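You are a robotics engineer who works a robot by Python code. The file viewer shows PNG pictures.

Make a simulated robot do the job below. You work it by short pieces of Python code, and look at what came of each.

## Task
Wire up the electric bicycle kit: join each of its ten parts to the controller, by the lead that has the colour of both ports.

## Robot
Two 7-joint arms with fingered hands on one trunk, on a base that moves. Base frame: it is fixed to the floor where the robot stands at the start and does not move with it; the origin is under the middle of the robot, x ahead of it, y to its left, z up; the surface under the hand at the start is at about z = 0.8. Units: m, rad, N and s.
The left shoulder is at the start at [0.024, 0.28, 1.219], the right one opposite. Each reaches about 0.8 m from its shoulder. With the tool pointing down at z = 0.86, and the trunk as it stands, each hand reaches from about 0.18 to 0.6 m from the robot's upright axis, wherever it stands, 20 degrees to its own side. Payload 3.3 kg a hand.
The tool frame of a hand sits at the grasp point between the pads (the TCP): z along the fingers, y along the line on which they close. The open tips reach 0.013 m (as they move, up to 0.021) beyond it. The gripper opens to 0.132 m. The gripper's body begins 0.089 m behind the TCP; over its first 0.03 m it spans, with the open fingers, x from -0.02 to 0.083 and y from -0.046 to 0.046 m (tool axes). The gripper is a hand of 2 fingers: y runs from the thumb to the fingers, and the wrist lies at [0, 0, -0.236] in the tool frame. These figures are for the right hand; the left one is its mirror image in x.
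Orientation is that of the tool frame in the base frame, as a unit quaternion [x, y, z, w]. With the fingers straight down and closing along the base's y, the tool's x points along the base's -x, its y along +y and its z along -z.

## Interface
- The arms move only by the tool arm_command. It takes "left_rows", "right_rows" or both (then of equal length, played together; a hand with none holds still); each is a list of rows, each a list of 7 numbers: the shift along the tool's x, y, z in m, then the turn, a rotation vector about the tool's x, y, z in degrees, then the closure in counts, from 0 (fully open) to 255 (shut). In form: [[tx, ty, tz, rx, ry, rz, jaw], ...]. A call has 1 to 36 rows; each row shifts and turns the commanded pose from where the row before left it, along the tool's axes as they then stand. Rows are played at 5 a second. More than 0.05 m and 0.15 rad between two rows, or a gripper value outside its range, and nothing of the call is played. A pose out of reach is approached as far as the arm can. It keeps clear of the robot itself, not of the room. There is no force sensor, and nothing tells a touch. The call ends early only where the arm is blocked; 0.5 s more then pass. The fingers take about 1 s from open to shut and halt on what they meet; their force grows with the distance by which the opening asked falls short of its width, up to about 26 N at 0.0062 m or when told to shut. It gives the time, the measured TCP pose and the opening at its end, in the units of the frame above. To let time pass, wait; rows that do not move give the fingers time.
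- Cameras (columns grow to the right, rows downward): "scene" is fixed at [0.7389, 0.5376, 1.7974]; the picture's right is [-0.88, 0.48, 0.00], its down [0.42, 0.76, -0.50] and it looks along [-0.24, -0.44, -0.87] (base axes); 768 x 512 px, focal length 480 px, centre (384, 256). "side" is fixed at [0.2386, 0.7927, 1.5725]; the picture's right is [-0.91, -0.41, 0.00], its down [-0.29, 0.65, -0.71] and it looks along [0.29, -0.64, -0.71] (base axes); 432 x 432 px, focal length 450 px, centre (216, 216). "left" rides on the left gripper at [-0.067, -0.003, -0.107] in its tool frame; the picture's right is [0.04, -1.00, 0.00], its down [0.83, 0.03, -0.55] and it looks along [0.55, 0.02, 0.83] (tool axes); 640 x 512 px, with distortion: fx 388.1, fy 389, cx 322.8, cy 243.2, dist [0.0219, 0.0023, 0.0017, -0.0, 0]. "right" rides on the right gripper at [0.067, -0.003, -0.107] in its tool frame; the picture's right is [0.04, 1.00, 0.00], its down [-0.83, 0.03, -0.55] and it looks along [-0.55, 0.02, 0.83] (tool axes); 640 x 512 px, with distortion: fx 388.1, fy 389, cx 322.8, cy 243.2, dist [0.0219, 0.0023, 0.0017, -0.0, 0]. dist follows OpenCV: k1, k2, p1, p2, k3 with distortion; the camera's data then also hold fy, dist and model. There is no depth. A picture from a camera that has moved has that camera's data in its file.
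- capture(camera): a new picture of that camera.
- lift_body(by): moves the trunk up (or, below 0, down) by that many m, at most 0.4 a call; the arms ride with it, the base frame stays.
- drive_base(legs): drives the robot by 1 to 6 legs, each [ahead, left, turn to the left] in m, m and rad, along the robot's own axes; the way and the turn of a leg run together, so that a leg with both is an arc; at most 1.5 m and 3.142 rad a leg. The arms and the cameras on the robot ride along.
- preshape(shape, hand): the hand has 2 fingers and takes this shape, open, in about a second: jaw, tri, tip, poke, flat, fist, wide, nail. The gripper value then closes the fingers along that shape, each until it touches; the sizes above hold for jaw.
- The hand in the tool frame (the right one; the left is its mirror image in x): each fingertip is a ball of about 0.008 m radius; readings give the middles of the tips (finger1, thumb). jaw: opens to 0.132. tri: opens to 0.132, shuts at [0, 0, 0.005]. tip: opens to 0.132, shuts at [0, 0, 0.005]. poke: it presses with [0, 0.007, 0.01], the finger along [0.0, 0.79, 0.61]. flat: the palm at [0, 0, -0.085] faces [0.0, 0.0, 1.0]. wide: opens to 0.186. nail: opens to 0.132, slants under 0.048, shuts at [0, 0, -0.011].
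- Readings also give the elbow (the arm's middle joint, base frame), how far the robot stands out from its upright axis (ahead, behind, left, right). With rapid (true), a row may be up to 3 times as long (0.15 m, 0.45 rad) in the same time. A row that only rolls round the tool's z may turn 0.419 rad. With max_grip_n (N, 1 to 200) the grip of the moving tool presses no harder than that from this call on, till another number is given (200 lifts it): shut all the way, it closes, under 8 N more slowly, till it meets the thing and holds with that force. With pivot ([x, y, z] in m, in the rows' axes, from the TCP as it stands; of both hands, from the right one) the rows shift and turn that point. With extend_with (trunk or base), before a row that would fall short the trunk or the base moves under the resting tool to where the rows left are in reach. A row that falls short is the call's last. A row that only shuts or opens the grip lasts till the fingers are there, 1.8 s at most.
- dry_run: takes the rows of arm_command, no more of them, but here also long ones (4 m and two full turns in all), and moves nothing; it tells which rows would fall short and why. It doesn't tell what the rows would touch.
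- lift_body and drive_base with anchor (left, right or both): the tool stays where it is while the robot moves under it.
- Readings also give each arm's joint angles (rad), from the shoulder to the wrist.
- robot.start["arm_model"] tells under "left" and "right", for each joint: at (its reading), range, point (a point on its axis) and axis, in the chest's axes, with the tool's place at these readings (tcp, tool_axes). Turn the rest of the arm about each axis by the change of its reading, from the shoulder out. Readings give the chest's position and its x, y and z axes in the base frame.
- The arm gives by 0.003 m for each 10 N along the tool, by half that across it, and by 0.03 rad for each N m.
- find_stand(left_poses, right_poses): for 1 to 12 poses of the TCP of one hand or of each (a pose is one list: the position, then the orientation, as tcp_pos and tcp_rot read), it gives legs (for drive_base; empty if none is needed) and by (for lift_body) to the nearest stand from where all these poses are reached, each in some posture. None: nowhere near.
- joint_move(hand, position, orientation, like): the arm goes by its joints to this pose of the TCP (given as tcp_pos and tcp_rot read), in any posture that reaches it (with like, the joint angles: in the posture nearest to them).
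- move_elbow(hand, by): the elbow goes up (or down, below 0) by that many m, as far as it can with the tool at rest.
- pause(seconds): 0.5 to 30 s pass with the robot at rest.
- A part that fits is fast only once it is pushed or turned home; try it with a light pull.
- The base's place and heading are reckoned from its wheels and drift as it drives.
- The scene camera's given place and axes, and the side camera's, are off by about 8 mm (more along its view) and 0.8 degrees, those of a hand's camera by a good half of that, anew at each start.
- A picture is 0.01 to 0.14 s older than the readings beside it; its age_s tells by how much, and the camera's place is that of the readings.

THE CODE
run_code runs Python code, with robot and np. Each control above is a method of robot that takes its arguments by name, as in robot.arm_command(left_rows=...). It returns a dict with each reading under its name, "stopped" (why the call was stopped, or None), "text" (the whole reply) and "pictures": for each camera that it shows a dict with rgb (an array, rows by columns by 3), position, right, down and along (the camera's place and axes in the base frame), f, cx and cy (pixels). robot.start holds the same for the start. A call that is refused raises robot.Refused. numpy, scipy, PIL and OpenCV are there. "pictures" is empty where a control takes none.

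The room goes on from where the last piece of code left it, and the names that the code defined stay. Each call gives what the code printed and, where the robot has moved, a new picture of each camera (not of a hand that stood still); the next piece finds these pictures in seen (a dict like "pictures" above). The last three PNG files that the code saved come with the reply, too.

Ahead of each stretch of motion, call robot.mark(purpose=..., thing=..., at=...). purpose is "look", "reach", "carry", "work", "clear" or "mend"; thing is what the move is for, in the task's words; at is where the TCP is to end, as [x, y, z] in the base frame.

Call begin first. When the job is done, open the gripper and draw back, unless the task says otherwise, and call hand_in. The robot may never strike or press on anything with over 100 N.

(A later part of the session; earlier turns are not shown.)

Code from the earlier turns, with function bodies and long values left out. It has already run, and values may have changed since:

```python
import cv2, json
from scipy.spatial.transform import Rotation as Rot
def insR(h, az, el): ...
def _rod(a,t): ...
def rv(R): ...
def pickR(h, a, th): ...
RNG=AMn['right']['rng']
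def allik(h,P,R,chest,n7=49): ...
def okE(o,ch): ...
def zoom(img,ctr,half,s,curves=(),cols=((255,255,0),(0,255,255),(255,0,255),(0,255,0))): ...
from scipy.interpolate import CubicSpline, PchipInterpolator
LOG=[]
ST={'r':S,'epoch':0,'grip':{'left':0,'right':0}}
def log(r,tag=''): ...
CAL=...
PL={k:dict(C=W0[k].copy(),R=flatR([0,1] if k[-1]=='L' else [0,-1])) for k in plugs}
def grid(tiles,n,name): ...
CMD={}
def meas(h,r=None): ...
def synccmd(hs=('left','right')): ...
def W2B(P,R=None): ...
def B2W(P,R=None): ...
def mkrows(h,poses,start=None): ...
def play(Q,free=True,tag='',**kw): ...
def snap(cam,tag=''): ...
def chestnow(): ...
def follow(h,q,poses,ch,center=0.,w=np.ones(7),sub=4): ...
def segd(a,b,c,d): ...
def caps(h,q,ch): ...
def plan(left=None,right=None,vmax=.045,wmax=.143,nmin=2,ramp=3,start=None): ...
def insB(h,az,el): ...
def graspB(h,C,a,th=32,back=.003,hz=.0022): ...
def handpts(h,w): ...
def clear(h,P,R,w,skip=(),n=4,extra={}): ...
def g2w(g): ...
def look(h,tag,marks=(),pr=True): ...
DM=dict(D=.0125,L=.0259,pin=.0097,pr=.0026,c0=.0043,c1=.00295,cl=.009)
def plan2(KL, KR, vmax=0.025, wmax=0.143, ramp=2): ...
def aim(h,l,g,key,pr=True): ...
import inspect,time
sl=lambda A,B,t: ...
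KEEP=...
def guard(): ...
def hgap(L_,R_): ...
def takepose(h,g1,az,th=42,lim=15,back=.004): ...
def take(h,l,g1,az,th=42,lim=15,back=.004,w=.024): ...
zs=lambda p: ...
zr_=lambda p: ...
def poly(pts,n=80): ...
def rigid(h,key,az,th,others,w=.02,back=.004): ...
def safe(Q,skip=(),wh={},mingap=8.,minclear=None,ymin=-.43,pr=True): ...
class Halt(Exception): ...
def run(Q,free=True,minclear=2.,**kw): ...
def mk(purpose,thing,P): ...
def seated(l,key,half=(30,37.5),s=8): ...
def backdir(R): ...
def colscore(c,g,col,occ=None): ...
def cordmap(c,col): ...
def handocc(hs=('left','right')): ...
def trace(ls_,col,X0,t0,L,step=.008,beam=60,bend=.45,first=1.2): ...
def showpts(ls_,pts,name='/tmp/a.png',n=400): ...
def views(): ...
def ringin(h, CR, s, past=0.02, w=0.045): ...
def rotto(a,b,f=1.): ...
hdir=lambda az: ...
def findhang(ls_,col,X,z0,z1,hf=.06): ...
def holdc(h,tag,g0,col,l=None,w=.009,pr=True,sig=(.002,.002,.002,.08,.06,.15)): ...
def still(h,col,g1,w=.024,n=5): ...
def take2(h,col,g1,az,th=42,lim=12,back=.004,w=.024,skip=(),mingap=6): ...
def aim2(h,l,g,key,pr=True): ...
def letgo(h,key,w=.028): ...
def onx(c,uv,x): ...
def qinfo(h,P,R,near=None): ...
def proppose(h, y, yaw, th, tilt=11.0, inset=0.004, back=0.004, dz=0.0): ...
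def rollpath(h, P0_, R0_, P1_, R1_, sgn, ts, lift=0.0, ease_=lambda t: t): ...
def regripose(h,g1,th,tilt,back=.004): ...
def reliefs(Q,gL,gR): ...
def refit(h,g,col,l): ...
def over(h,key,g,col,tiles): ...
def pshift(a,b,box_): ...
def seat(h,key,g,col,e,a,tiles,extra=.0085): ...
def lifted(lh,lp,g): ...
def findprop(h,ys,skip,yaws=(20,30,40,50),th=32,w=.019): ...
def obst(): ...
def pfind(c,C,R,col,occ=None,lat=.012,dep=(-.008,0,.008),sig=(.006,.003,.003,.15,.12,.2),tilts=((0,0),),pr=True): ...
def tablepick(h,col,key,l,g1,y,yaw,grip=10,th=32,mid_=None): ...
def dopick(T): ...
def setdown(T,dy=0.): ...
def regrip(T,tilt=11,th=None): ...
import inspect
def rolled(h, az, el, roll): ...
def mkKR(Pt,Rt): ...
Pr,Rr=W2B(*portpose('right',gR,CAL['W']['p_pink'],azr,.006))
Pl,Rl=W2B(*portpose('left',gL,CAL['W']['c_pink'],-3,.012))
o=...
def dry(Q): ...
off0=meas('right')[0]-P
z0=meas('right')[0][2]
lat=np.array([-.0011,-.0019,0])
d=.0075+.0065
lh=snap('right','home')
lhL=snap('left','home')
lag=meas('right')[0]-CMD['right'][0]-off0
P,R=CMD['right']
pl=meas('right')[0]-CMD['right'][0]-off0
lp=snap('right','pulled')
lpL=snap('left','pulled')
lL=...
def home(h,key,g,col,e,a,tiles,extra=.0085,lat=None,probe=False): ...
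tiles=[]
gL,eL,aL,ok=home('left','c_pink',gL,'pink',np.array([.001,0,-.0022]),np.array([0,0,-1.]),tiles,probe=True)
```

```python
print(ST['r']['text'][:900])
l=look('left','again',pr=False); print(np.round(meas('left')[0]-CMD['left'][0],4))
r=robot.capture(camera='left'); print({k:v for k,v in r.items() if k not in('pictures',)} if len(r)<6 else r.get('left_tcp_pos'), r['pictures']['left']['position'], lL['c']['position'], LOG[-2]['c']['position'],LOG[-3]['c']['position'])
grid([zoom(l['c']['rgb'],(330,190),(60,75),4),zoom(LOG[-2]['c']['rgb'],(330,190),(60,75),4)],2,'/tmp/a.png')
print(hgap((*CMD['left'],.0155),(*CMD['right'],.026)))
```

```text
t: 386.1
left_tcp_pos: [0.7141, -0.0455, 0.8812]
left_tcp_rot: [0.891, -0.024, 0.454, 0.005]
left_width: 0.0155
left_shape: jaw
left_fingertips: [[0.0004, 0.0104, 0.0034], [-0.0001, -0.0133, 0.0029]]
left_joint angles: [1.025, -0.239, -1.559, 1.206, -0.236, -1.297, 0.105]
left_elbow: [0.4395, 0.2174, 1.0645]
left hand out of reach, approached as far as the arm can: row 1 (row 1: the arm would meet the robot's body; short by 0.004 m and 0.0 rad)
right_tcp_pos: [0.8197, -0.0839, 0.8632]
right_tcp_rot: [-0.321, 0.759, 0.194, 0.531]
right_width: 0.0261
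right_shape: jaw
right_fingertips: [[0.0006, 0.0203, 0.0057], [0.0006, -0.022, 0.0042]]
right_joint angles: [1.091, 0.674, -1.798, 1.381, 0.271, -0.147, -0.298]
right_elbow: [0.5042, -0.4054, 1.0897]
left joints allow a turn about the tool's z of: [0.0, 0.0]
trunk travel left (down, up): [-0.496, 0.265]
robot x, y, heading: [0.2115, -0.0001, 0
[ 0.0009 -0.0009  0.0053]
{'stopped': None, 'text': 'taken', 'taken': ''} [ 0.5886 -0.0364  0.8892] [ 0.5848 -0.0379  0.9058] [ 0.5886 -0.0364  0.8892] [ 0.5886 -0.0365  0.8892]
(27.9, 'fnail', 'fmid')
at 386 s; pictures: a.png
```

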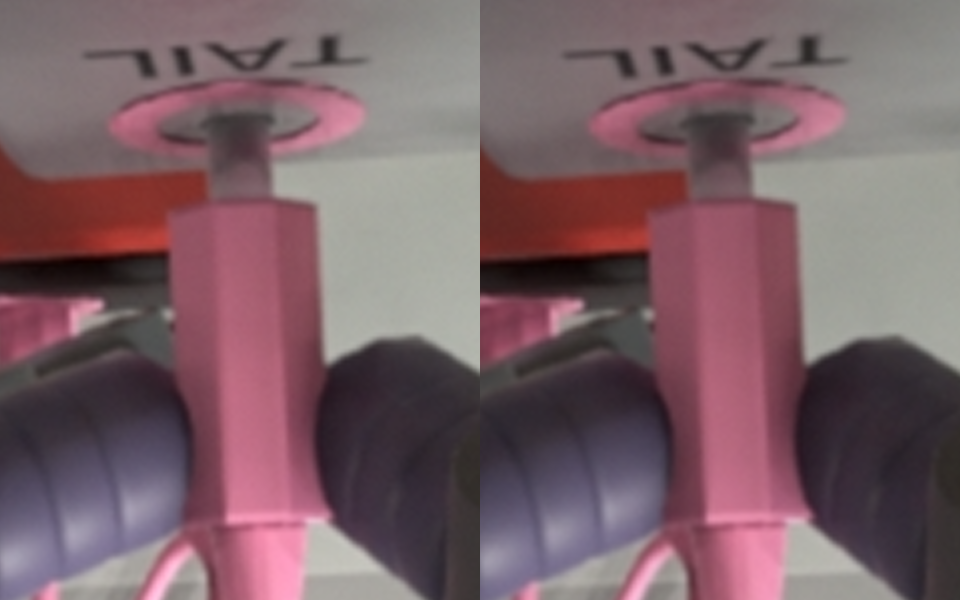

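```python
def play(Q,free=True,tag='',**kw):
    n=len(next(iter(Q.values())))
    for i in range(0,n,36):
        part={h:q[i:i+36] for h,q in Q.items()}
        r=robot.arm_command(**{h+'_rows':mkrows(h,q) for h,q in part.items()},**kw); log(r,tag)
        for h,q in part.items(): CMD[h]=q[-1][:2]; ST['grip'][h]=q[-1][2]
        if r['stopped']: print('STOPPED',r['stopped']); print(r['text'][-400:]); return r
        if 'out of reach' in r['text']:
            synccmd(tuple(Q)); raise Halt([x for x in r['text'].split('\n') if 'out of reach' in x])
    for h in Q:
        P,R=meas(h); dP=P-CMD[h][0]; dR=rv(R@CMD[h][1].T); print(h,'meas-cmd mm',np.round(dP*1e3,1),'mrad',np.round(dR*1e3,1),'w',r[h+'_width'],'q',np.round(r[h+'_joint angles'],2).tolist())
        if free and np.linalg.norm(dP)<.005:
            ST['nf'][h]+=1; g=max(1/ST['nf'][h],.15); CMD[h]=(CMD[h][0]+g*dP,cv2.Rodrigues(g*dR)[0]@CMD[h][1])
    return r
P,R=CMD['left']; CMD['left']=(P+[0,0,.004],R)
P,R=CMD['right']; b=backdir(R); gc=ST['grip']['right']
P2=np.array([.745,-.16,.93]); R2=insB('right',25,24)
Q=plan(right=[(P+b*.018+[0,0,.006],R,gc),(P+b*.045+[0,0,.028],sl(R,R2,.3),gc),(P2,R2,gc)],vmax=.025,ramp=2)
if safe(Q,minclear=2,skip=('p_pink',)) and dry(Q):
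    mk('clear','pink lead',P2); run(Q,skip=('p_pink',),pr=False)
    print(np.round(meas('left')[0]-CMD['left'][0],4),ST['r']['text'].split('\n')[8:9])
    P,R=CMD['left']; print(dry({'left':[(P-[0,0,.005*i],R,255.) for i in(1,2,3)]}))
```

```text
right n7 margin 0.45(q4) end [0.95, 1.0, -1.58, 2.06, 0.29, -0.76, -0.39] elbow y -0.49..-0.41 z>1.09 clear ((7.1, 'keyblk', 'cam'), 2)
arm gap 0.062 hand gap ((26.8, 'fknuck', 'fmid'), 2)
UNSAFE ['right elbow at wall']
at 386 s; pictures: none, as the robot has not moved
```

```python
P,R=CMD['right']; done=False
for P2,az2,el2,f1 in (([.79,-.165,.915],12,20,.5),([.795,-.17,.92],5,18,.55),([.80,-.17,.925],0,16,.6),([.80,-.16,.93],0,16,.6)):
    P2=np.array(P2); R2=insB('right',az2,el2)
    Q=plan(right=[(P+b*.016+[0,0,.006],sl(R,R2,.08),gc),(P+b*.036+[.004,-.008,.026],sl(R,R2,f1),gc),(P2,R2,gc)],vmax=.025,ramp=2)
    if safe(Q,minclear=2,skip=('p_pink',)) and dry(Q): done=True; break
if done:
    mk('clear','pink lead',P2); run(Q,skip=('p_pink',),pr=False)
    print(np.round(meas('left')[0]-CMD['left'][0],4),ST['r']['text'].split('\n')[8:9],hgap((*CMD['left'],.0155),(*CMD['right'],.026)))
    P,R=CMD['left']; print(dry({'left':[(P-[0,0,.005*i],R,255.) for i in(1,2,3)]}))
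```

```text
right n7 margin 0.66(q4) end [0.86, 0.78, -1.57, 1.85, 0.63, -0.89, -0.57] elbow y -0.44..-0.41 z>1.06 clear ((-0.7, 'keyblk', 'cam'), 2)
arm gap 0.053 hand gap ((26.2, 'fknuck', 'fmid'), 2)
UNSAFE ['right elbow at wall', 'right clearance']
right n8 margin 0.57(q5) end [0.82, 0.67, -1.57, 1.8, 0.9, -0.98, -0.77] elbow y -0.42..-0.41 z>1.04 clear ((-3.8, 'keyblk', 'cam'), 2)
arm gap 0.040 hand gap ((22.8, 'fmid', 'palm'), 3)
UNSAFE ['right clearance']
right n8 margin 0.34(q5) end [0.81, 0.57, -1.58, 1.72, 1.12, -1.01, -0.94] elbow y -0.42..-0.38 z>1.03 clear ((-7.8, 'keyblk', 'cam'), 3)
arm gap 0.028 hand gap ((14.7, 'fmid', 'palm'), 3)
UNSAFE ['right clearance']
right n8 margin 0.31(q5) end [0.83, 0.54, -1.59, 1.71, 1.15, -1.03, -0.97] elbow y -0.42..-0.37 z>1.03 clear ((-8.3, 'keyblk', 'cam'), 3)
arm gap 0.025 hand gap ((14.8, 'fmid', 'palm'), 4)
UNSAFE ['right clearance']
at 386 s; pictures: none, as the robot has not moved
```

```python
P,R=CMD['right']; done=False
for P2,az2,el2 in (([.815,-.175,.915],24,24),([.82,-.18,.915],20,24),([.825,-.18,.92],18,22)):
    P2=np.array(P2); R2=insB('right',az2,el2)
    Q=plan(right=[(P+b*.013+[0,0,.010],R,gc),(P+b*.018+[.006,-.026,.03],sl(R,R2,.3),gc),(P2,R2,gc)],vmax=.022,ramp=2)
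    print([hgap((*CMD['left'],.0155),(p_,r_,.026))[0] for p_,r_,_ in Q['right']])
    if safe(Q,minclear=2,skip=('p_pink',)) and dry(Q): done=True; break
if done:
    mk('clear','pink lead',P2); run(Q,skip=('p_pink',),pr=False)
    print(np.round(meas('left')[0]-CMD['left'][0],4),ST['r']['text'].split('\n')[8:9],hgap((*CMD['left'],.0155),(*CMD['right'],.026)))
    P,R=CMD['left']; print(dry({'left':[(P-[0,0,.005*i],R,255.) for i in(1,2,3)]}))
```

```text
[25.0, 31.1, 40.6, 53.1, 67.1, 78.7, 84.6]
right n7 margin 0.76(q4) end [1.02, 0.91, -1.55, 1.76, 0.13, -0.58, -0.24] elbow y -0.47..-0.41 z>1.09 clear ((9.4, 'tail', 'fball'), 0)
arm gap 0.072 hand gap ((29.8, 'fnail', 'fmid'), 0)
UNSAFE ['right elbow at wall']
[24.9, 31.4, 41.1, 54.7, 69.9, 82.6, 89.1]
right n7 margin 0.76(q4) end [1.01, 0.89, -1.54, 1.76, 0.15, -0.66, -0.23] elbow y -0.46..-0.41 z>1.09 clear ((9.7, 'tail', 'fball'), 0)
arm gap 0.072 hand gap ((29.7, 'fnail', 'fmid'), 0)
UNSAFE ['right elbow at wall']
[24.8, 31.5, 41.4, 55.3, 71.5, 85.4, 90.5]
right n7 margin 0.77(q4) end [0.99, 0.87, -1.53, 1.75, 0.23, -0.69, -0.28] elbow y -0.46..-0.41 z>1.09 clear ((9.8, 'tail', 'fball'), 0)
arm gap 0.072 hand gap ((29.7, 'fnail', 'fmid'), 0)
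UNSAFE ['right elbow at wall']
at 386 s; pictures: none, as the robot has not moved
```

```python
P,R=CMD['right']; done=False
for d2,az2 in (([.006,-.026,.032],37),([.01,-.022,.032],36),([.012,-.018,.034],36)):
    P2=P+b*.017+d2; R2=insB('right',az2,20)
    Q=plan(right=[(P+b*.012+[0,0,.010],R,gc),(P2,R2,gc)],vmax=.02,ramp=1)
    print([hgap((*CMD['left'],.0155),(p_,r_,.026))[0] for p_,r_,_ in Q['right']])
    if safe(Q,minclear=2,skip=('p_pink',)) and dry(Q): done=True; break
if done:
    mk('clear','pink lead',P2); run(Q,skip=('p_pink',),pr=False)
    print(np.round(meas('left')[0]-CMD['left'][0],4),ST['r']['text'].split('\n')[8:9],hgap((*CMD['left'],.0155),(*CMD['right'],.026)))
    P,R=CMD['left']; print(dry({'left':[(P-[0,0,.005*i],R,255.) for i in(1,2,3)]}))
```

```text
[24.8, 32.1, 39.1, 45.5]
right n4 margin 0.79(q3) end [1.03, 0.81, -1.66, 1.57, 0.24, -0.28, -0.31] elbow y -0.44..-0.41 z>1.09 clear ((11.2, 'tail', 'fball'), 0)
arm gap 0.072 hand gap ((29.9, 'fnail', 'fmid'), 0)
UNSAFE ['right elbow at wall']
[24.8, 31.6, 38.8, 46.1]
right n4 margin 0.79(q3) end [1.03, 0.79, -1.65, 1.56, 0.24, -0.3, -0.3] elbow y -0.44..-0.41 z>1.09 clear ((10.8, 'tail', 'fball'), 0)
arm gap 0.072 hand gap ((29.8, 'fnail', 'fmid'), 0)
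UNSAFE ['right elbow at wall']
[24.9, 31.4, 38.7, 46.4]
right n4 margin 0.79(q3) end [1.04, 0.78, -1.65, 1.55, 0.23, -0.31, -0.3] elbow y -0.43..-0.41 z>1.09 clear ((10.6, 'tail', 'fball'), 0)
arm gap 0.072 hand gap ((29.9, 'fnail', 'fmid'), 0)
UNSAFE ['right elbow at wall']
at 386 s; pictures: none, as the robot has not moved
```

```python
assert dry(Q)
mk('clear','pink lead',P2); run(Q,skip=('p_pink',),pr=False,ymin=-.445)
print(ST['r']['right_elbow'],np.round(meas('left')[0]-CMD['left'][0],4),ST['r']['text'].split('\n')[8:9],hgap((*CMD['left'],.0155),(*CMD['right'],.026)))
P,R=CMD['left']; okd=dry({'left':[(P-[0,0,.0055*i],R,255.) for i in(1,2,3)]}); print(okd)
if okd:
    tiles=[]; mk('work','pink lead',P-[0,0,.0075])
    gL,eL,aL,ok=home('left','c_pink',gL,'pink',np.array([.001,0,-.0022]),np.array([0,0,-1.]),tiles,probe=True); print(ok); grid(tiles,len(tiles),'/tmp/b.png')
```

```text
right meas-cmd mm [0.  0.3 0.6] mrad [-2.9  1.1 -4.5] w 0.0261 q [1.12, 0.78, -1.78, 1.58, 0.29, -0.34, -0.25]
[0.4965, -0.4305, 1.1068] [ 0.0009 -0.0009  0.0012] ['right_tcp_pos: [0.8194, -0.1133, 0.8979]'] (46.4, 'fknuck', 'fmid')
left hand would fall short: row 1, 2, 3 (row 1: the arm would meet the robot's body; short by 0.005 m and 0.0 rad; the last pose is in reach with the trunk moved by -0.05 m; with extend_with the robot looks for a place from which the rows are in reach)
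left fingertips at the last pose, as now bent (base frame): [[0.715, -0.055, 
False
at 388 s; pictures: scene, right, side
```

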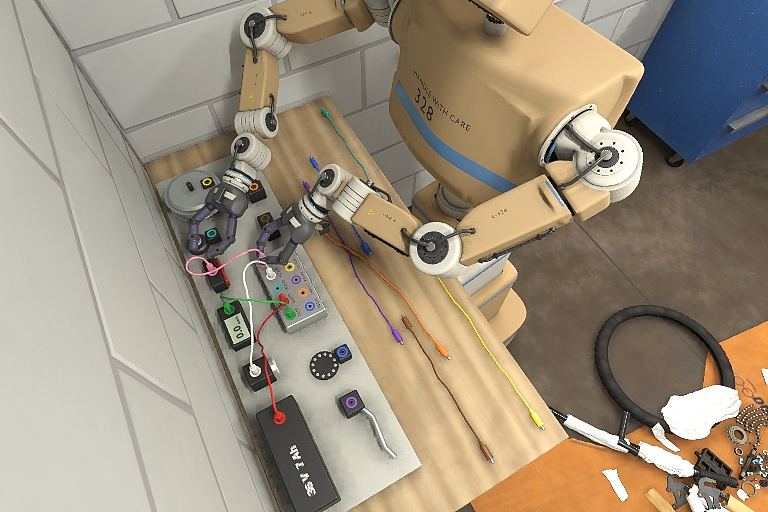

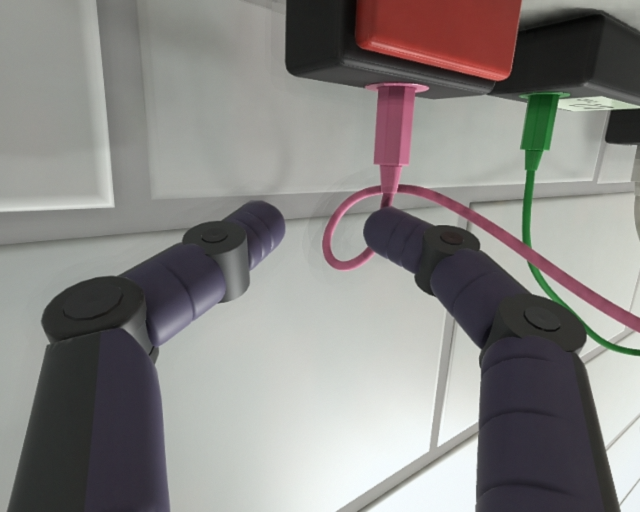

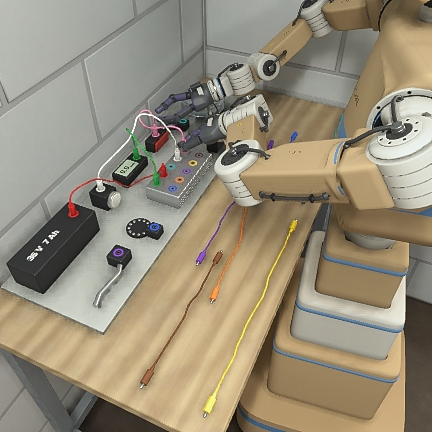

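```python
P,R=CMD['left']; Wb=W2B(CAL['W']['c_pink']); Cb=P+R@gL['C']
for daz in(-4,-8,-12):
    Rz=_rod(np.array([0,0,1.]),np.radians(daz)); P1=Cb+Rz@(P-Cb); R1=Rz@R
    print(daz,dry({'left':[(Cb+_rod(np.array([0,0,1.]),np.radians(daz/2))@(P-Cb),sl(R,R1,.5),255.),(P1,R1,255.)]+[(P1-[0,0,.006*i],R1,255.) for i in(1,2,3)]}),rigid('left','c_pink',-3+daz,55,['c_white'],w=.0155,back=.0055),rigid('left','c_pink',-3+daz,55,['c_white'],w=.02,back=.0055))
o=okE(allik('left',P,R,chestnow(),61),chestnow()); print(np.round(o,2))
```

```text
-4 True (0.8, 'c_white', 'body', 'tdist') (-1.0, 'c_white', 'body', 'tdist')
-8 True (-0.4, 'c_white', 'body', 'tknuck') (-2.2, 'c_white', 'body', 'tdist')
-12 True (-2.5, 'c_white', 'body', 'tknuck') (-3.8, 'c_white', 'body', 'tknuck')
Traceback (most recent call last):
  File "code282", line 5, in <module>
    o=okE(allik('left',P,R,chestnow(),61),chestnow()); print(np.round(o,2))
          ~~~~~^^^^^^^^^^^^^^^^^^^^^^^^^^
  File "code7", line 16, in allik
    q7=np.linspace(-3.0,3.0,n7); R6=(R@T0.T)@Rz(q7)   # joint 7 axis is -z
                                             ~~^^^^
TypeError: 'numpy.ndarray' object is not callable
at 388 s; pictures: scene, side
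```

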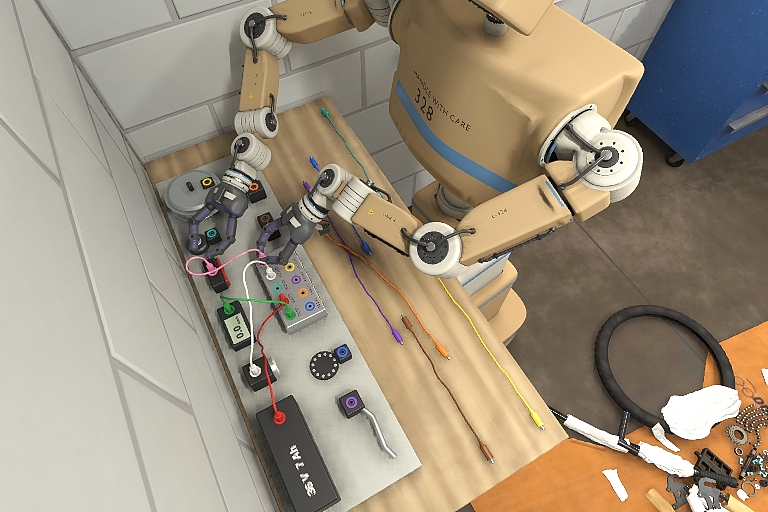

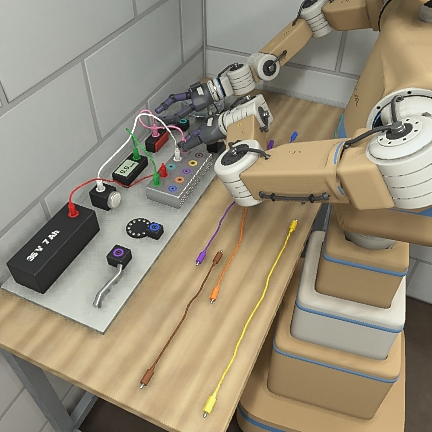

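```python
del Rz
try: guard()
except Exception as e_: print(e_)
print('Rz' in globals())
if 'Rz' not in globals():
    def Rz(q):
        q=np.asarray(q,float); o=np.zeros(q.shape+(3,3)); o[...,0,0]=o[...,1,1]=np.cos(q); o[...,1,0]=np.sin(q); o[...,0,1]=-np.sin(q); o[...,2,2]=1; return o
Pn,Rn=meas('left'); qq=allik('left',Pn,Rn,chestnow(),121); print(np.round(np.abs(qq[:,:7]-ST['r']['left_joint angles']).max(1).min(),3))
yawR=lambda deg:_rod(np.array([0,0,1.]),np.radians(deg))
P,R=CMD['left']; Cb=P+R@gL['C']; P1=Cb+yawR(-4)@(P-Cb); R1=yawR(-4)@R
mk('work','pink lead',P1-[0,0,.0075])
play({'left':[(P1,R1,255.)]},free=False); tiles=[]
gL,eL,aL,ok=home('left','c_pink',gL,'pink',np.array([.001,0,-.0022]),np.array([0,0,-1.]),tiles,probe=True); print(ok); grid(tiles,len(tiles),'/tmp/b.png')
```

```text
restored play
restored dry
False
0.022
left meas-cmd mm [ 0.8 -1.   0.9] mrad [-1.8 -0.5  3.2] w 0.0155 q [1.03, -0.19, -1.56, 1.26, -0.26, -1.24, 0.09]
left meas-cmd mm [ 0.4 -1.1  2.2] mrad [-3.6 -0.4  2.3] w 0.0155 q [1.03, -0.19, -1.57, 1.25, -0.25, -1.24, 0.09]
probe     up -0.2 side -1.1 along 5.4 theta 54.5 yaw 0.8 roll -0.0 (75/109) col 0.91 w 0.0155
tip-port mm [ 3.6 -0.4 -4.7] tilt deg [-0.4  0. ] ring 64 [-1.1  0.1  0.5]
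probe lag [-0.4 -0.1  1.3]
left meas-cmd mm [ 0.7 -1.5  8.5] mrad [-7.6 -7.3  4.8] w 0.0157 q [1.03, -0.2, -1.6, 1.23, -0.22, -1.22, 0.1]
home      up 1.0 side -1.2 along 4.6 theta 55.3 yaw 0.7 roll 0.2 (78/109) col 0.89 w 0.0157
tip-port mm [  1.   -0.3 -10. ] tilt deg [-1. -0.] ring 20 [-1.3  0.1 -0. ]
lag [-0.1 -0.5  7.6] depth by arm -10.6
left meas-cmd mm [ 0.4 -1.5 -2.3] mrad [0.2 3.  4. ] w 0.0152 q [1.03, -0.2, -1.58, 1.25, -0.24, -1.23, 0.09]
pull [-0.5 -0.5 -3.2]
plug rose 0.66 mm against its ring [[-1.25, -6.5], [0.25, -4.5]] match 0.97 0.89
True
at 391 s; pictures: scene, left, side, b.png
```

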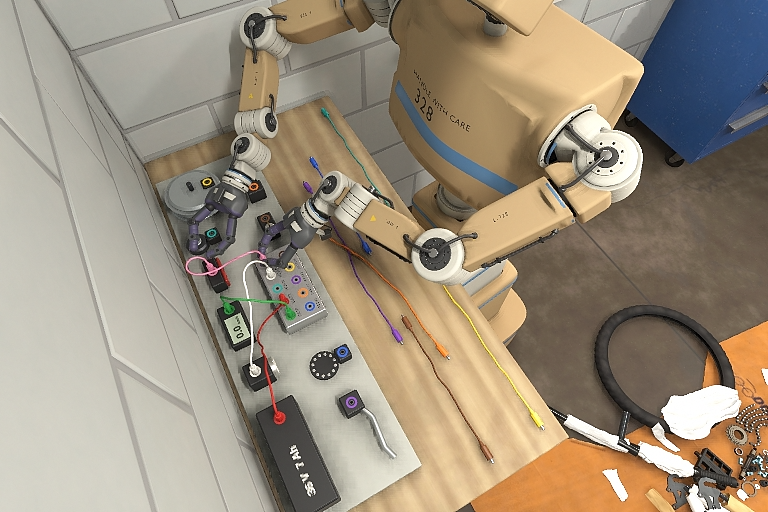

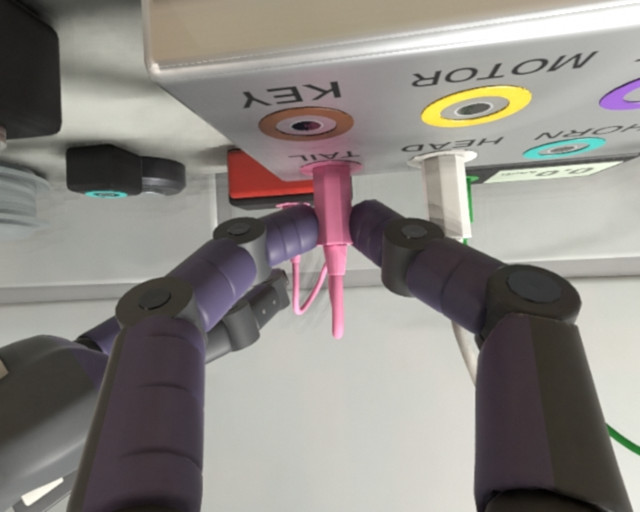

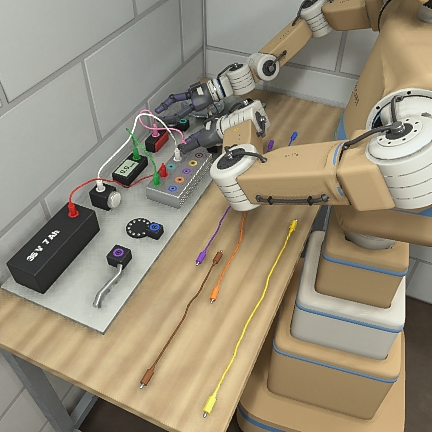

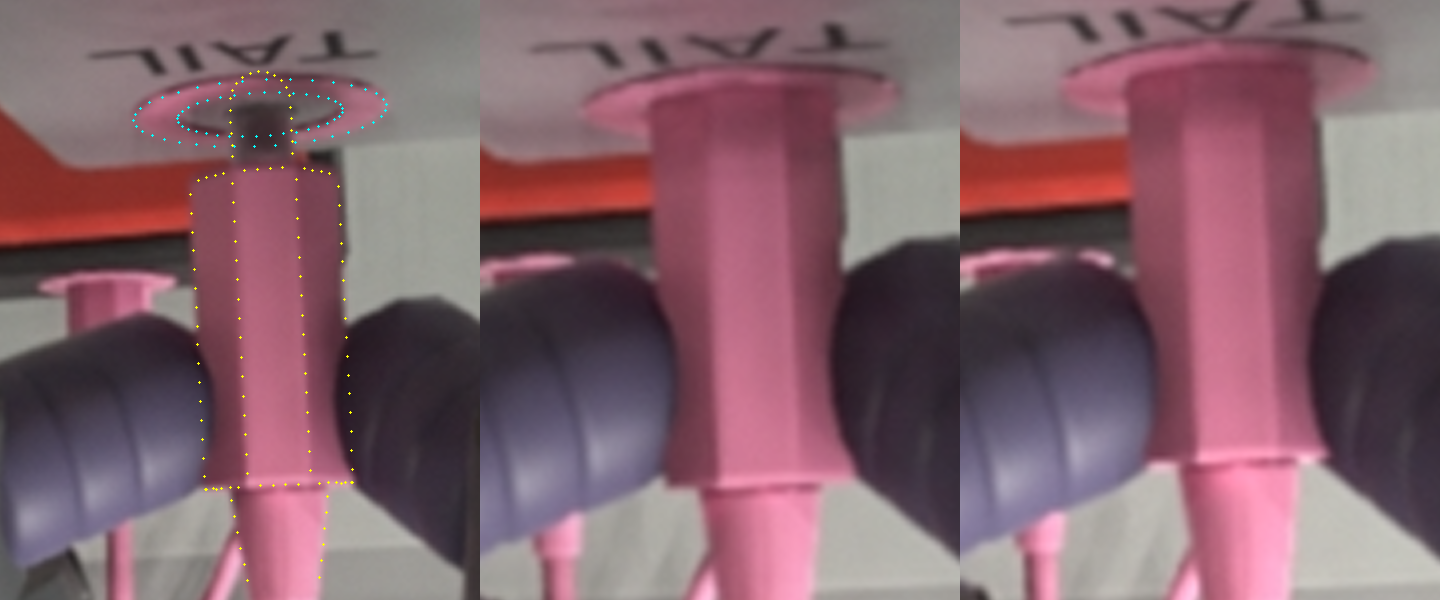

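```python
def play(Q,free=True,tag='',**kw):
    n=len(next(iter(Q.values())))
    for i in range(0,n,36):
        part={h:q[i:i+36] for h,q in Q.items()}
        r=robot.arm_command(**{h+'_rows':mkrows(h,q) for h,q in part.items()},**kw); log(r,tag)
        for h,q in part.items(): CMD[h]=q[-1][:2]; ST['grip'][h]=q[-1][2]
        if r['stopped']: print('STOPPED',r['stopped']); print(r['text'][-400:]); return r
        if 'out of reach' in r['text']:
            synccmd(tuple(Q)); raise Halt([x for x in r['text'].split('\n') if 'out of reach' in x])
    for h in Q:
        P,R=meas(h); dP=P-CMD[h][0]; dR=rv(R@CMD[h][1].T); print(h,'meas-cmd mm',np.round(dP*1e3,1),'mrad',np.round(dR*1e3,1),'w',r[h+'_width'],'q',np.round(r[h+'_joint angles'],2).tolist())
        if free and np.linalg.norm(dP)<.005:
            ST['nf'][h]+=1; g=max(1/ST['nf'][h],.15); CMD[h]=(CMD[h][0]+g*dP,cv2.Rodrigues(g*dR)[0]@CMD[h][1])
    return r
def dryok(Q,pr=True):
    d=robot.dry_run(**{h+'_rows':mkrows(h,q[:36]) for h,q in Q.items()}); t=d['text']; ok='every row is in reach' in t
    if not ok and pr: print('\n'.join(x[:260] for x in t.split('\n') if 'short' in x))
    return ok
KEEP.update(play=play,dryok=dryok,Rz=Rz,yawR=yawR,home=home,rolled=rolled)
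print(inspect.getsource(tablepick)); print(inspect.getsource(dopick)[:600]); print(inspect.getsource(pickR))
for k,v in PL.items():
    if not v.get('gone'): print(k,{a:np.round(b,3).tolist() for a,b in v.items() if isinstance(b,np.ndarray) and b.size<=3})
print(ST['r']['stands out'],ST['r']['chest position'])
def stand(h,P,R):
    P,R=W2B(P,R); r=robot.find_stand(**{h+'_poses':[list(map(float,P))+list(map(float,Rot.from_matrix(R).as_quat()))]}); return r['text'][:160]
for th in(32,45,60):
    P,R=graspB('right',[.38,-.048,.806],[0,1,0],th,.0035,.0014); print(th,qinfo('right',P,R),stand('right',P,R))
    P,R=graspB('right',[.377,.518,.806],[0,1,0],th,.0035,.0014); print(th,qinfo('right',P,R),stand('right',P,R))
    P,R=graspB('left',[.377,.054,.806],[0,-1,0],th,.0035,.0014); print(th,qinfo('left',P,R),stand('left',P,R))
```

```text
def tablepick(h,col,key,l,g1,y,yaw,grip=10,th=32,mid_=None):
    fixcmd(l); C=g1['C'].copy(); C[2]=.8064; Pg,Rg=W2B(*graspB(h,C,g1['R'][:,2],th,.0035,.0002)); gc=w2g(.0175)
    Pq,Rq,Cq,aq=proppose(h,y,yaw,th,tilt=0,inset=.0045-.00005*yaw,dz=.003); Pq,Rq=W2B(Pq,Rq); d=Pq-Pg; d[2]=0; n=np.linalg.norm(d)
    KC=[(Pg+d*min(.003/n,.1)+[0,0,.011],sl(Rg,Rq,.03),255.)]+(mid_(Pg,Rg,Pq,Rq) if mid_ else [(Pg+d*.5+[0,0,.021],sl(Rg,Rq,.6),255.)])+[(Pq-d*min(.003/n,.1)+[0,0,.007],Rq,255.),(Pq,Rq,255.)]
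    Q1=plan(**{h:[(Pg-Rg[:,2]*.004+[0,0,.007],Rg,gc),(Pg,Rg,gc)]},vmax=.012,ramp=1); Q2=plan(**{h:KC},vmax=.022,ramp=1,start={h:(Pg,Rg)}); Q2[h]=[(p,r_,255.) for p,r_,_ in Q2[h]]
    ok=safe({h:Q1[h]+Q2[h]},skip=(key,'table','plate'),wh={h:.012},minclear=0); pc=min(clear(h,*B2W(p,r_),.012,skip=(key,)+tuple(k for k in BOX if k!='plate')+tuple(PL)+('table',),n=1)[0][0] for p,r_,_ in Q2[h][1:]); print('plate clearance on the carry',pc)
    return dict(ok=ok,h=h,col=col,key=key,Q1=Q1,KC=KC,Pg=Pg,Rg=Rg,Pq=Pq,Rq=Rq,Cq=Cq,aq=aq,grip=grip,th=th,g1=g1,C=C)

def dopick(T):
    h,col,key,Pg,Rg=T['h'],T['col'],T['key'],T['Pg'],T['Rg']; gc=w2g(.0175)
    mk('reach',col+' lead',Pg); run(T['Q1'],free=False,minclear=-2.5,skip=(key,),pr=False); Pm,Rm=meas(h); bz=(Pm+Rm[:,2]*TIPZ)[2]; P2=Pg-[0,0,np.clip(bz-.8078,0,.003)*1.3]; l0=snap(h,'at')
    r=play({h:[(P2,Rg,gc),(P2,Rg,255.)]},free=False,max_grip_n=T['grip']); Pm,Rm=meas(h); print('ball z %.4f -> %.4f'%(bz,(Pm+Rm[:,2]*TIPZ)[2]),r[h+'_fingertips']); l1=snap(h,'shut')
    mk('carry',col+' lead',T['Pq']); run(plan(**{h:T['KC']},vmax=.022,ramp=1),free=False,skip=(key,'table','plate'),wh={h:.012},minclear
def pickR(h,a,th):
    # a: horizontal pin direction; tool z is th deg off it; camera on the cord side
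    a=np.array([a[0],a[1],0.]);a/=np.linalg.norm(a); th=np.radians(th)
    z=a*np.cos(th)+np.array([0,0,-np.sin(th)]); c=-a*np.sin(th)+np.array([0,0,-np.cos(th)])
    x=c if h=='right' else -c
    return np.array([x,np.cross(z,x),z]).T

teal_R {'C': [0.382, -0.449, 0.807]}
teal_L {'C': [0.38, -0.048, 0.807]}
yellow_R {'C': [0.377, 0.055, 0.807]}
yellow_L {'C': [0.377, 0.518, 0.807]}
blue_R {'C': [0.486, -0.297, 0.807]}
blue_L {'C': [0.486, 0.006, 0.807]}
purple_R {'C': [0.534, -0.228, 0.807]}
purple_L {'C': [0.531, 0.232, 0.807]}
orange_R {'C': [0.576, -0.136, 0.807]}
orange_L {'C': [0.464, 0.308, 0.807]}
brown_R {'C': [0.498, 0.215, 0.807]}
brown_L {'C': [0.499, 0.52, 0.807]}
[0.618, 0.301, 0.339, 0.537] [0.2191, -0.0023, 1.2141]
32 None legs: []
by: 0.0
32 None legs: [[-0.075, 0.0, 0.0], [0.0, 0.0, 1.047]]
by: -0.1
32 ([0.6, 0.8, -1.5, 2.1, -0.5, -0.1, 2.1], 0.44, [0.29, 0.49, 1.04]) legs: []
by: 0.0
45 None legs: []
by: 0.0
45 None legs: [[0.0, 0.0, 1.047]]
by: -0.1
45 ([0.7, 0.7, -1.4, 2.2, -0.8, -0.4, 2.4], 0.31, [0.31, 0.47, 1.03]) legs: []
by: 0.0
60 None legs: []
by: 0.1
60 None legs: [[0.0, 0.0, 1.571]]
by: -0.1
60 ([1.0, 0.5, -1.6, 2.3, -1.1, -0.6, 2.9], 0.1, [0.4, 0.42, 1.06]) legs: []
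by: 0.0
at 391 s; pictures: scene, side
```

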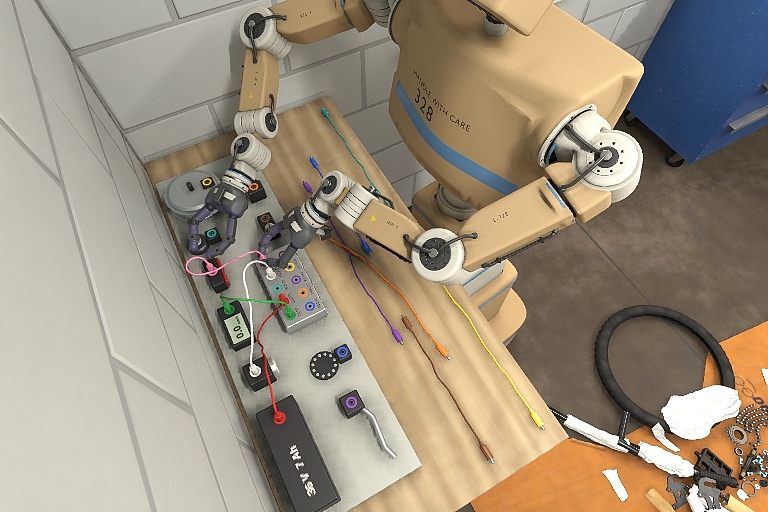

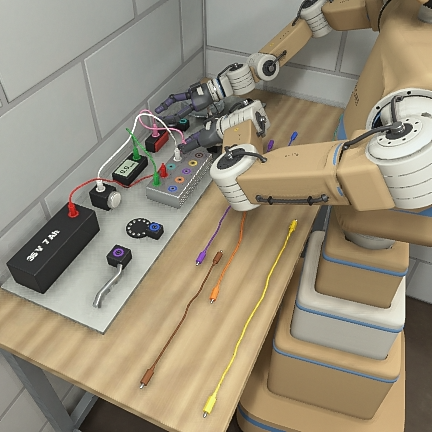

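```python
ch=chestnow()
def mani(h,P,R,ch=ch,step=3):
    o=okE(allik(h,*W2B(P,R),ch,121),ch); print(np.round(o[::step],2))
np.set_printoptions(linewidth=160,suppress=True)
for th in (32,42):
    print('R B-pick',th); mani('right',*graspB('right',[.38,-.048,.806],[0,1,0],th,.0035,.0014),step=2)
print('L A-pick'); mani('left',*graspB('left',[.38,-.048,.806],[0,-1,0],32,0,.0014),step=4)
print('R A-pick of teal_R'); mani('right',*graspB('right',[.382,-.449,.806],[0,1,0],70,0,.0014),step=4)
```

```text
R B-pick 32
[[-0.42  0.3   0.02  2.19 -1.4  -0.32  1.8   0.07  0.19 -0.38  0.95]
 [-0.23  0.82 -0.62  2.22 -0.68 -0.23  1.9   0.29  0.27 -0.48  1.  ]
 [ 0.44  1.03 -1.59  2.23 -0.09 -0.2   2.    0.29  0.37 -0.5   1.05]
 [ 1.08  0.81 -2.52  2.22  0.48 -0.21  2.1   0.04  0.47 -0.45  1.09]]
R B-pick 42
[[-0.31  0.38 -0.16  2.33 -1.41 -0.55  2.1   0.05  0.23 -0.39  0.94]
 [ 1.    0.88 -2.21  2.34  0.11 -0.49  2.2   0.17  0.46 -0.46  1.08]]
L A-pick
[[-0.07  0.04 -0.4   1.87 -1.43 -0.59  1.8   0.03  0.2   0.28  0.92]
 [ 0.24  0.39 -0.97  1.94 -0.9  -0.38  2.    0.57  0.26  0.37  0.95]
 [ 0.66  0.5  -1.58  1.97 -0.43 -0.28  2.2   0.54  0.34  0.41  1.  ]
 [ 1.06  0.39 -2.15  1.98  0.03 -0.25  2.4   0.42  0.41  0.39  1.06]]
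R A-pick of teal_R
[[ 2.69  1.1   2.11  2.1   0.12  0.21  1.95  0.28  0.37 -0.54  1.3 ]
 [ 1.84  0.76  2.18  2.06  0.99  0.12  2.15  0.39  0.49 -0.47  1.24]
 [ 1.05  1.93 -1.84  2.08 -0.72  0.16  1.75  0.43  0.24 -0.57  1.25]
 [-0.46  2.04 -1.03  2.1   0.12  0.21  1.95  0.42  0.37 -0.54  1.3 ]]
at 391 s; pictures: none, as the robot has not moved
```

```python
ex=[]
ex.append(('right',np.array([1.091,.674,-1.798,1.381,.271,-.147,-.298]),Q['right'],np.array(ST['r']['right_joint angles'])))
def find(tag,cam,k=-1): return [l for l in LOG[299:] if l['tag']==tag and l['cam']==cam][k]
def qof(l,h): return np.array(l['r'][h+'_joint angles'])
sv=dict(CMD)
# the lift
l0=find('held','right'); l1=find('high','right',0); CMD.update(l0['cmd']); P0_,R0_=CMD['right']; PL0,RL0=CMD['left']
KR=mkKR(np.array([.605,.075,1.183]),rolled('right',49,18,80)); Ph=np.array([.55,.065,.92]); Rh=insB('left',-35,40)
KL=[(PL0,RL0,None),(PL0+(Ph-PL0)*[.4,.15,.15],sl(RL0,Rh,.2),None),(PL0+(Ph-PL0)*[.9,.65,.7],sl(RL0,Rh,.7),None),(Ph,Rh,None)]
Qx=plan2(KL,KR,vmax=.03); ex+=[(h,qof(l0,h),Qx[h],qof(l1,h)) for h in Qx]
# the roll-down
l0=find('high','right'); l1=find('mid','right'); CMD.update(l0['cmd']); PL0,RL0=CMD['left']; PR0,RR0=CMD['right']
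Pr_=np.array([.675,-.06,1.04]); ps,ph=rollpath('right',PR0,RR0,Pr_,insB('right',42,30),-1,[.35,.72,1]); KR=[(PR0+(Pr_-PR0)*f,r_,None) for f,(p,r_) in zip(([.45,.4,.3],[.8,.8,.7],[1,1,1]),ps)]
KL=[(PL0+(np.array([.686,.022,.925])-PL0)*f,sl(RL0,insB('left',-25,37),f),None) for f in(.55,.92,1)]
Qx=plan2(KL,KR,vmax=.03); ex+=[(h,qof(l0,h),Qx[h],qof(l1,h)) for h in Qx]
# to the ports
l0=l1; l1=find('over','right',0); CMD.update(l0['cmd']); PL0,RL0=CMD['left']; R1=insB('right',10,21)
KR=[(np.array([.74,-.08,1.01]),R1,None),(Pr+[-.008,-.004,.045],sl(R1,Rr,.85),None),(Pr,Rr,None)]
KL=[(np.array([.678,.012,.925]),sl(RL0,Rl,.2),None),(Pl+[-.028,.004,.022],sl(RL0,Rl,.9),None),(Pl+[-.004,0,.002],Rl,None)]
Qx=plan2(KL,KR,vmax=.025); ex+=[(h,qof(l0,h),Qx[h],qof(l1,h)) for h in Qx]
CMD.update(sv)
for cen in(0,.03,.08,.15):
    print(cen,[round(float(np.abs(follow(h,q0_,Q_,ch,cen)[-1,:7]-q1_).max()),2) for h,q0_,Q_,q1_ in ex])
```

```text
0 [0.03, 0.12, 0.57, 0.02, 0.03, 0.69, 0.27]
0.03 [0.04, 0.13, 0.45, 0.07, 0.04, 0.6, 0.27]
0.08 [0.08, 0.15, 0.34, 0.15, 0.08, 0.47, 0.25]
0.15 [0.13, 0.23, 0.27, 0.24, 0.13, 0.33, 0.22]
at 391 s; pictures: none, as the robot has not moved
```

```python
def par(h,P,R):
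    z=R[:,2]; az=np.degrees(np.arctan2(z[1],z[0])); el=np.degrees(-np.arcsin(z[2])); D=insR(h,az,el).T@R
    ro=np.degrees(np.arctan2(D[1,0],D[0,0]))*(-1 if h=='right' else 1); return np.r_[P,az,el,ro+360*(ro<-90)]
def unpar(h,p): return np.array(p[:3],float),rolled(h,*p[3:6])
def rowsof(K,G,vmax=.035,wmax=.14,ramp=2):
    # K: hand -> (m,6) keys passed at common moments; G: hand -> grip at each key
    m=len(next(iter(K.values()))); U={h:[unpar(h,p) for p in K[h]] for h in K}
    ef=[max(max(np.linalg.norm(U[h][i+1][0]-U[h][i][0])/vmax,np.linalg.norm(np.radians(K[h][i+1][3:]-K[h][i][3:]))/wmax*.85) for h in K)+.4 for i in range(m-1)]
    t=np.r_[0,np.cumsum(ef)]; t/=t[-1]; F={h:PchipInterpolator(t,np.c_[K[h],G[h]]) for h in K}; s=np.linspace(0,1,81); ef=np.zeros(80)
    for h in K:
        v=F[h](s); d=np.diff(v,axis=0); da,de,dr=np.radians(d[:,3:6]).T; e=np.radians(v[1:,4]); sg=-1 if h=='right' else 1
        w=np.sqrt(de**2+(da*np.cos(e))**2+(sg*dr-da*np.sin(e))**2); ef=np.maximum(ef,np.maximum(np.linalg.norm(d[:,:3],axis=1)/vmax,w/wmax))
    cum=np.r_[0,np.cumsum(ef+1e-9)]; n=max(2,int(np.ceil(cum[-1])))
    while True:
        i=np.arange(n); v=np.minimum(1,np.minimum(i+1,n-i)/(ramp+.5))
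        if v.sum()>=cum[-1]: break
        n+=1
    ss=np.minimum(np.interp(np.cumsum(v)/v.sum(),cum/cum[-1],s),1)
    return {h:[(*unpar(h,p),round(float(np.clip(p[6],0,255)),3)) for p in F[h](ss)] for h in K},cum[-1]
def pathcost(Q,T_,q0,ch,Cs,skip,want=18.,cens=(.03,),info=False,extra=None,ywall=-.42):
    n=len(next(iter(Q.values()))); c={'t':T_*.1}; F={}; edge=np.minimum(1,np.minimum(np.arange(n)+.3,n-1-np.arange(n))/3.5); HP={}
    for h in('left','right'):
        if h not in Q:
            F[h]=np.tile(q0[h],(n,1)); hp,_=handpts(h,g2w(ST['grip'][h])); HP[h]=[(CMD[h][0]+hp[:,:3]@CMD[h][1].T,hp[:,3])]*n; continue
        for cen in cens:
            o=follow(h,q0[h],Q[h],ch,cen,sub=1); m=np.minimum(o[:,:7]-RNG[:,0],RNG[:,1]-o[:,:7]); m[:,1]=np.minimum(m[:,1],o[:,1]+.3); m[:,3]+=.08
            c[h+'lim']=c.get(h+'lim',0)+30*(np.maximum(.25-m,0)**2).sum()+300*np.maximum(o[:,7]-.002,0).sum()
            c[h+'elb']=c.get(h+'elb',0)+40*np.maximum(ywall-o[:,9],0).sum()+40*np.maximum(.935-o[:,10],0).sum()
        F[h]=o[:,:7]; HP[h]=[]; cl=np.zeros(n)
        for i,(P,R,g) in enumerate(Q[h]):
            w=max(g2w(g),.013); hp,_=handpts(h,round(w,3)); HP[h].append((P+hp[:,:3]@R.T,hp[:,3])); Pw,Rw=B2W(P,R); X=Pw+hp[:,:3]@Rw.T
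            cl[i]=min(clear(h,Pw,Rw,round(w,3),skip,1)[0][0],(cdist(X,Cs).min(1)-hp[:,3]).min()*1e3-2)
        c[h+'clr']=.004*(np.maximum(want*edge-cl,0)**2).sum()
    hg=np.array([(cdist(a[0],b[0])-a[1][:,None]-b[1][None]).min()*1e3 for a,b in zip(HP['left'],HP['right'])]); c['hand']=.002*(np.maximum(20+20*edge-hg,0)**2).sum()
    ag=np.array([min(segd(a,b,c_,d)-r1-r2 for i1,(a,b,r1) in enumerate(caps('left',F['left'][i],ch)) for i2,(c_,d,r2) in enumerate(caps('right',F['right'][i],ch)) if min(i1,i2)<2 or i1==i2==2) for i in range(0,n,2)]); c['arm']=2000*(np.maximum(.045-ag,0)**2).sum()
    if extra: c['x']=extra(Q,F)
    return {k:round(float(v),2) for k,v in c.items()} if info else sum(c.values())
from scipy.spatial.distance import cdist
def optpath(K,G,free,q0=None,skip=(),iters=14,pop=20,sig=(.025,.025,.02,12,8,15),vmax=.035,seed=0,tmax=50,**kw):
    # K: hand -> keys after the present pose; free: hand -> indices of the keys that may be varied
    rng=np.random.default_rng(seed); ch=chestnow(); q={h:np.array(ST['r'][h+'_joint angles']) for h in('left','right')}; q.update(q0 or {}); Cs=obst()[::2]; t0=time.time()
    K={h:np.vstack([par(h,*CMD[h]),K[h]]) for h in K}; G={h:np.r_[ST['grip'][h],np.broadcast_to(G[h],len(K[h])-1)] for h in K}
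    M={h:np.zeros_like(K[h]) for h in K}
    for h in free:
        for i in free[h]:
            if isinstance(i,tuple): M[h][i[0]+1]=i[1]
            else: M[h][i+1]=sig
    f=lambda K_,**k2:pathcost(*rowsof(K_,G,vmax),q,ch,Cs,skip,**kw,**k2); best=(f(K),K); c0=best[0]; s=1.
    for it in range(iters):
        Z=[{h:rng.normal(size=K[h].shape)*M[h]*s*(rng.random(K[h].shape)<.55) for h in K} for _ in range(pop)]; cs=np.array([f({h:best[1][h]+z[h] for h in K}) for z in Z]); o=np.argsort(cs)[:4]
        cand=[(cs[o[0]],{h:best[1][h]+Z[o[0]][h] for h in K})]; gd=[j for j in o if cs[j]<best[0]]
        if len(gd)>1:
            for k in(1.,len(gd)**-.5): Km={h:best[1][h]+k*sum(Z[j][h] for j in gd) for h in K}; cand.append((f(Km),Km))
        b=min(cand,key=lambda x:x[0])
        if b[0]<best[0]: best=b
        s*=1. if len(gd)>2 else .75
        if time.time()-t0>tmax or s<.12: break
    K=best[1]; print('cost %.1f -> %.1f'%(c0,best[0]),{k:v for k,v in f(K,info=True).items() if v>0},'%.0f s'%(time.time()-t0))
    for h in K: print(h,[np.r_[np.round(p[:3],3),np.round(p[3:])].tolist() for p in K[h][1:]])
    return rowsof(K,G,vmax)[0],{h:K[h][1:] for h in K}
KEEP.update(par=par,unpar=unpar,rowsof=rowsof,pathcost=pathcost,optpath=optpath,cdist=cdist)
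print(par('right',*CMD['right']),par('left',*CMD['left']),par('right',*graspB('right',[.38,-.048,.806],[0,1,0],32,.0035,.0014)),par('left',*graspB('left',[.38,-.048,.806],[0,-1,0],32,.0035,.0014)))
V=views(); pk=trace(V,'pink',CAL['W']['p_pink']+[0,0,.035],[0,0,1.],.235); print(np.round(pk[::2],3)); showpts(V,pk)
o=okE(allik('right',*CMD['right'],ch,121),ch); print(np.round(o[::3],2))
```

```text
[  0.81939552  -0.11345985   0.8976      35.85322858  20.07288074 180.05117647] [  0.71283124  -0.0446875    0.87601336  -6.23660457  36.13450695 181.19614326] [ 0.38       -0.05531622  0.80978464 90.         32.          0.        ] [  0.38        -0.04068378   0.80978464 -90.          32.           0.        ]
[[ 0.824 -0.083  0.883]
 [ 0.824 -0.083  0.899]
 [ 0.831 -0.083  0.913]
 [ 0.845 -0.085  0.919]
 [ 0.857 -0.082  0.914]
 [ 0.86  -0.074  0.901]
 [ 0.853 -0.066  0.891]
 [ 0.839 -0.061  0.887]
 [ 0.823 -0.056  0.887]
 [ 0.808 -0.054  0.89 ]
 [ 0.793 -0.053  0.895]
 [ 0.778 -0.052  0.901]
 [ 0.763 -0.051  0.906]
 [ 0.747 -0.049  0.909]
 [ 0.732 -0.047  0.909]]
[[ 0.34 -0.04  0.29  1.5  -0.8  -0.6  -1.5   0.36  0.39 -0.26  0.95]
 [ 0.32  0.1   0.11  1.52 -0.71 -0.51 -1.35  0.5   0.39 -0.29  0.95]
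 [ 0.33  0.24 -0.08  1.53 -0.59 -0.44 -1.2   0.64  0.39 -0.33  0.95]
 [ 0.36  0.38 -0.28  1.55 -0.47 -0.38 -1.05  0.78  0.4  -0.36  0.97]
 [ 0.42  0.51 -0.5   1.56 -0.34 -0.34 -0.9   0.91  0.41 -0.39  0.98]
 [ 0.52  0.62 -0.74  1.57 -0.2  -0.31 -0.75  0.95  0.43 -0.41  1.01]
 [ 0.66  0.72 -1.01  1.57 -0.06 -0.3  -0.6   0.94  0.45 -0.43  1.03]
 [ 0.84  0.77 -1.32  1.57  0.09 -0.3  -0.45  0.94  0.47 -0.43  1.06]
 [ 1.04  0.79 -1.65  1.57  0.23 -0.32 -0.3   0.92  0.49 -0.43  1.09]
 [ 1.24  0.75 -1.97  1.56  0.37 -0.35 -0.15  0.59  0.51 -0.43  1.12]
 [ 1.4   0.68 -2.27  1.54  0.5  -0.39  0.    0.3   0.53 -0.41  1.15]
 [ 1.53  0.58 -2.53  1.53  0.62 -0.46  0.15  0.03  0.54 -0.39  1.17]
 [ 1.62 -0.28  2.48  1.47  0.97 -1.09  1.25  0.08  0.55 -0.18  1.2 ]
 [ 1.59 -0.36  2.37  1.48  0.92 -1.16  1.4   0.04  0.54 -0.16  1.19]]
at 391 s; pictures: a.png
```

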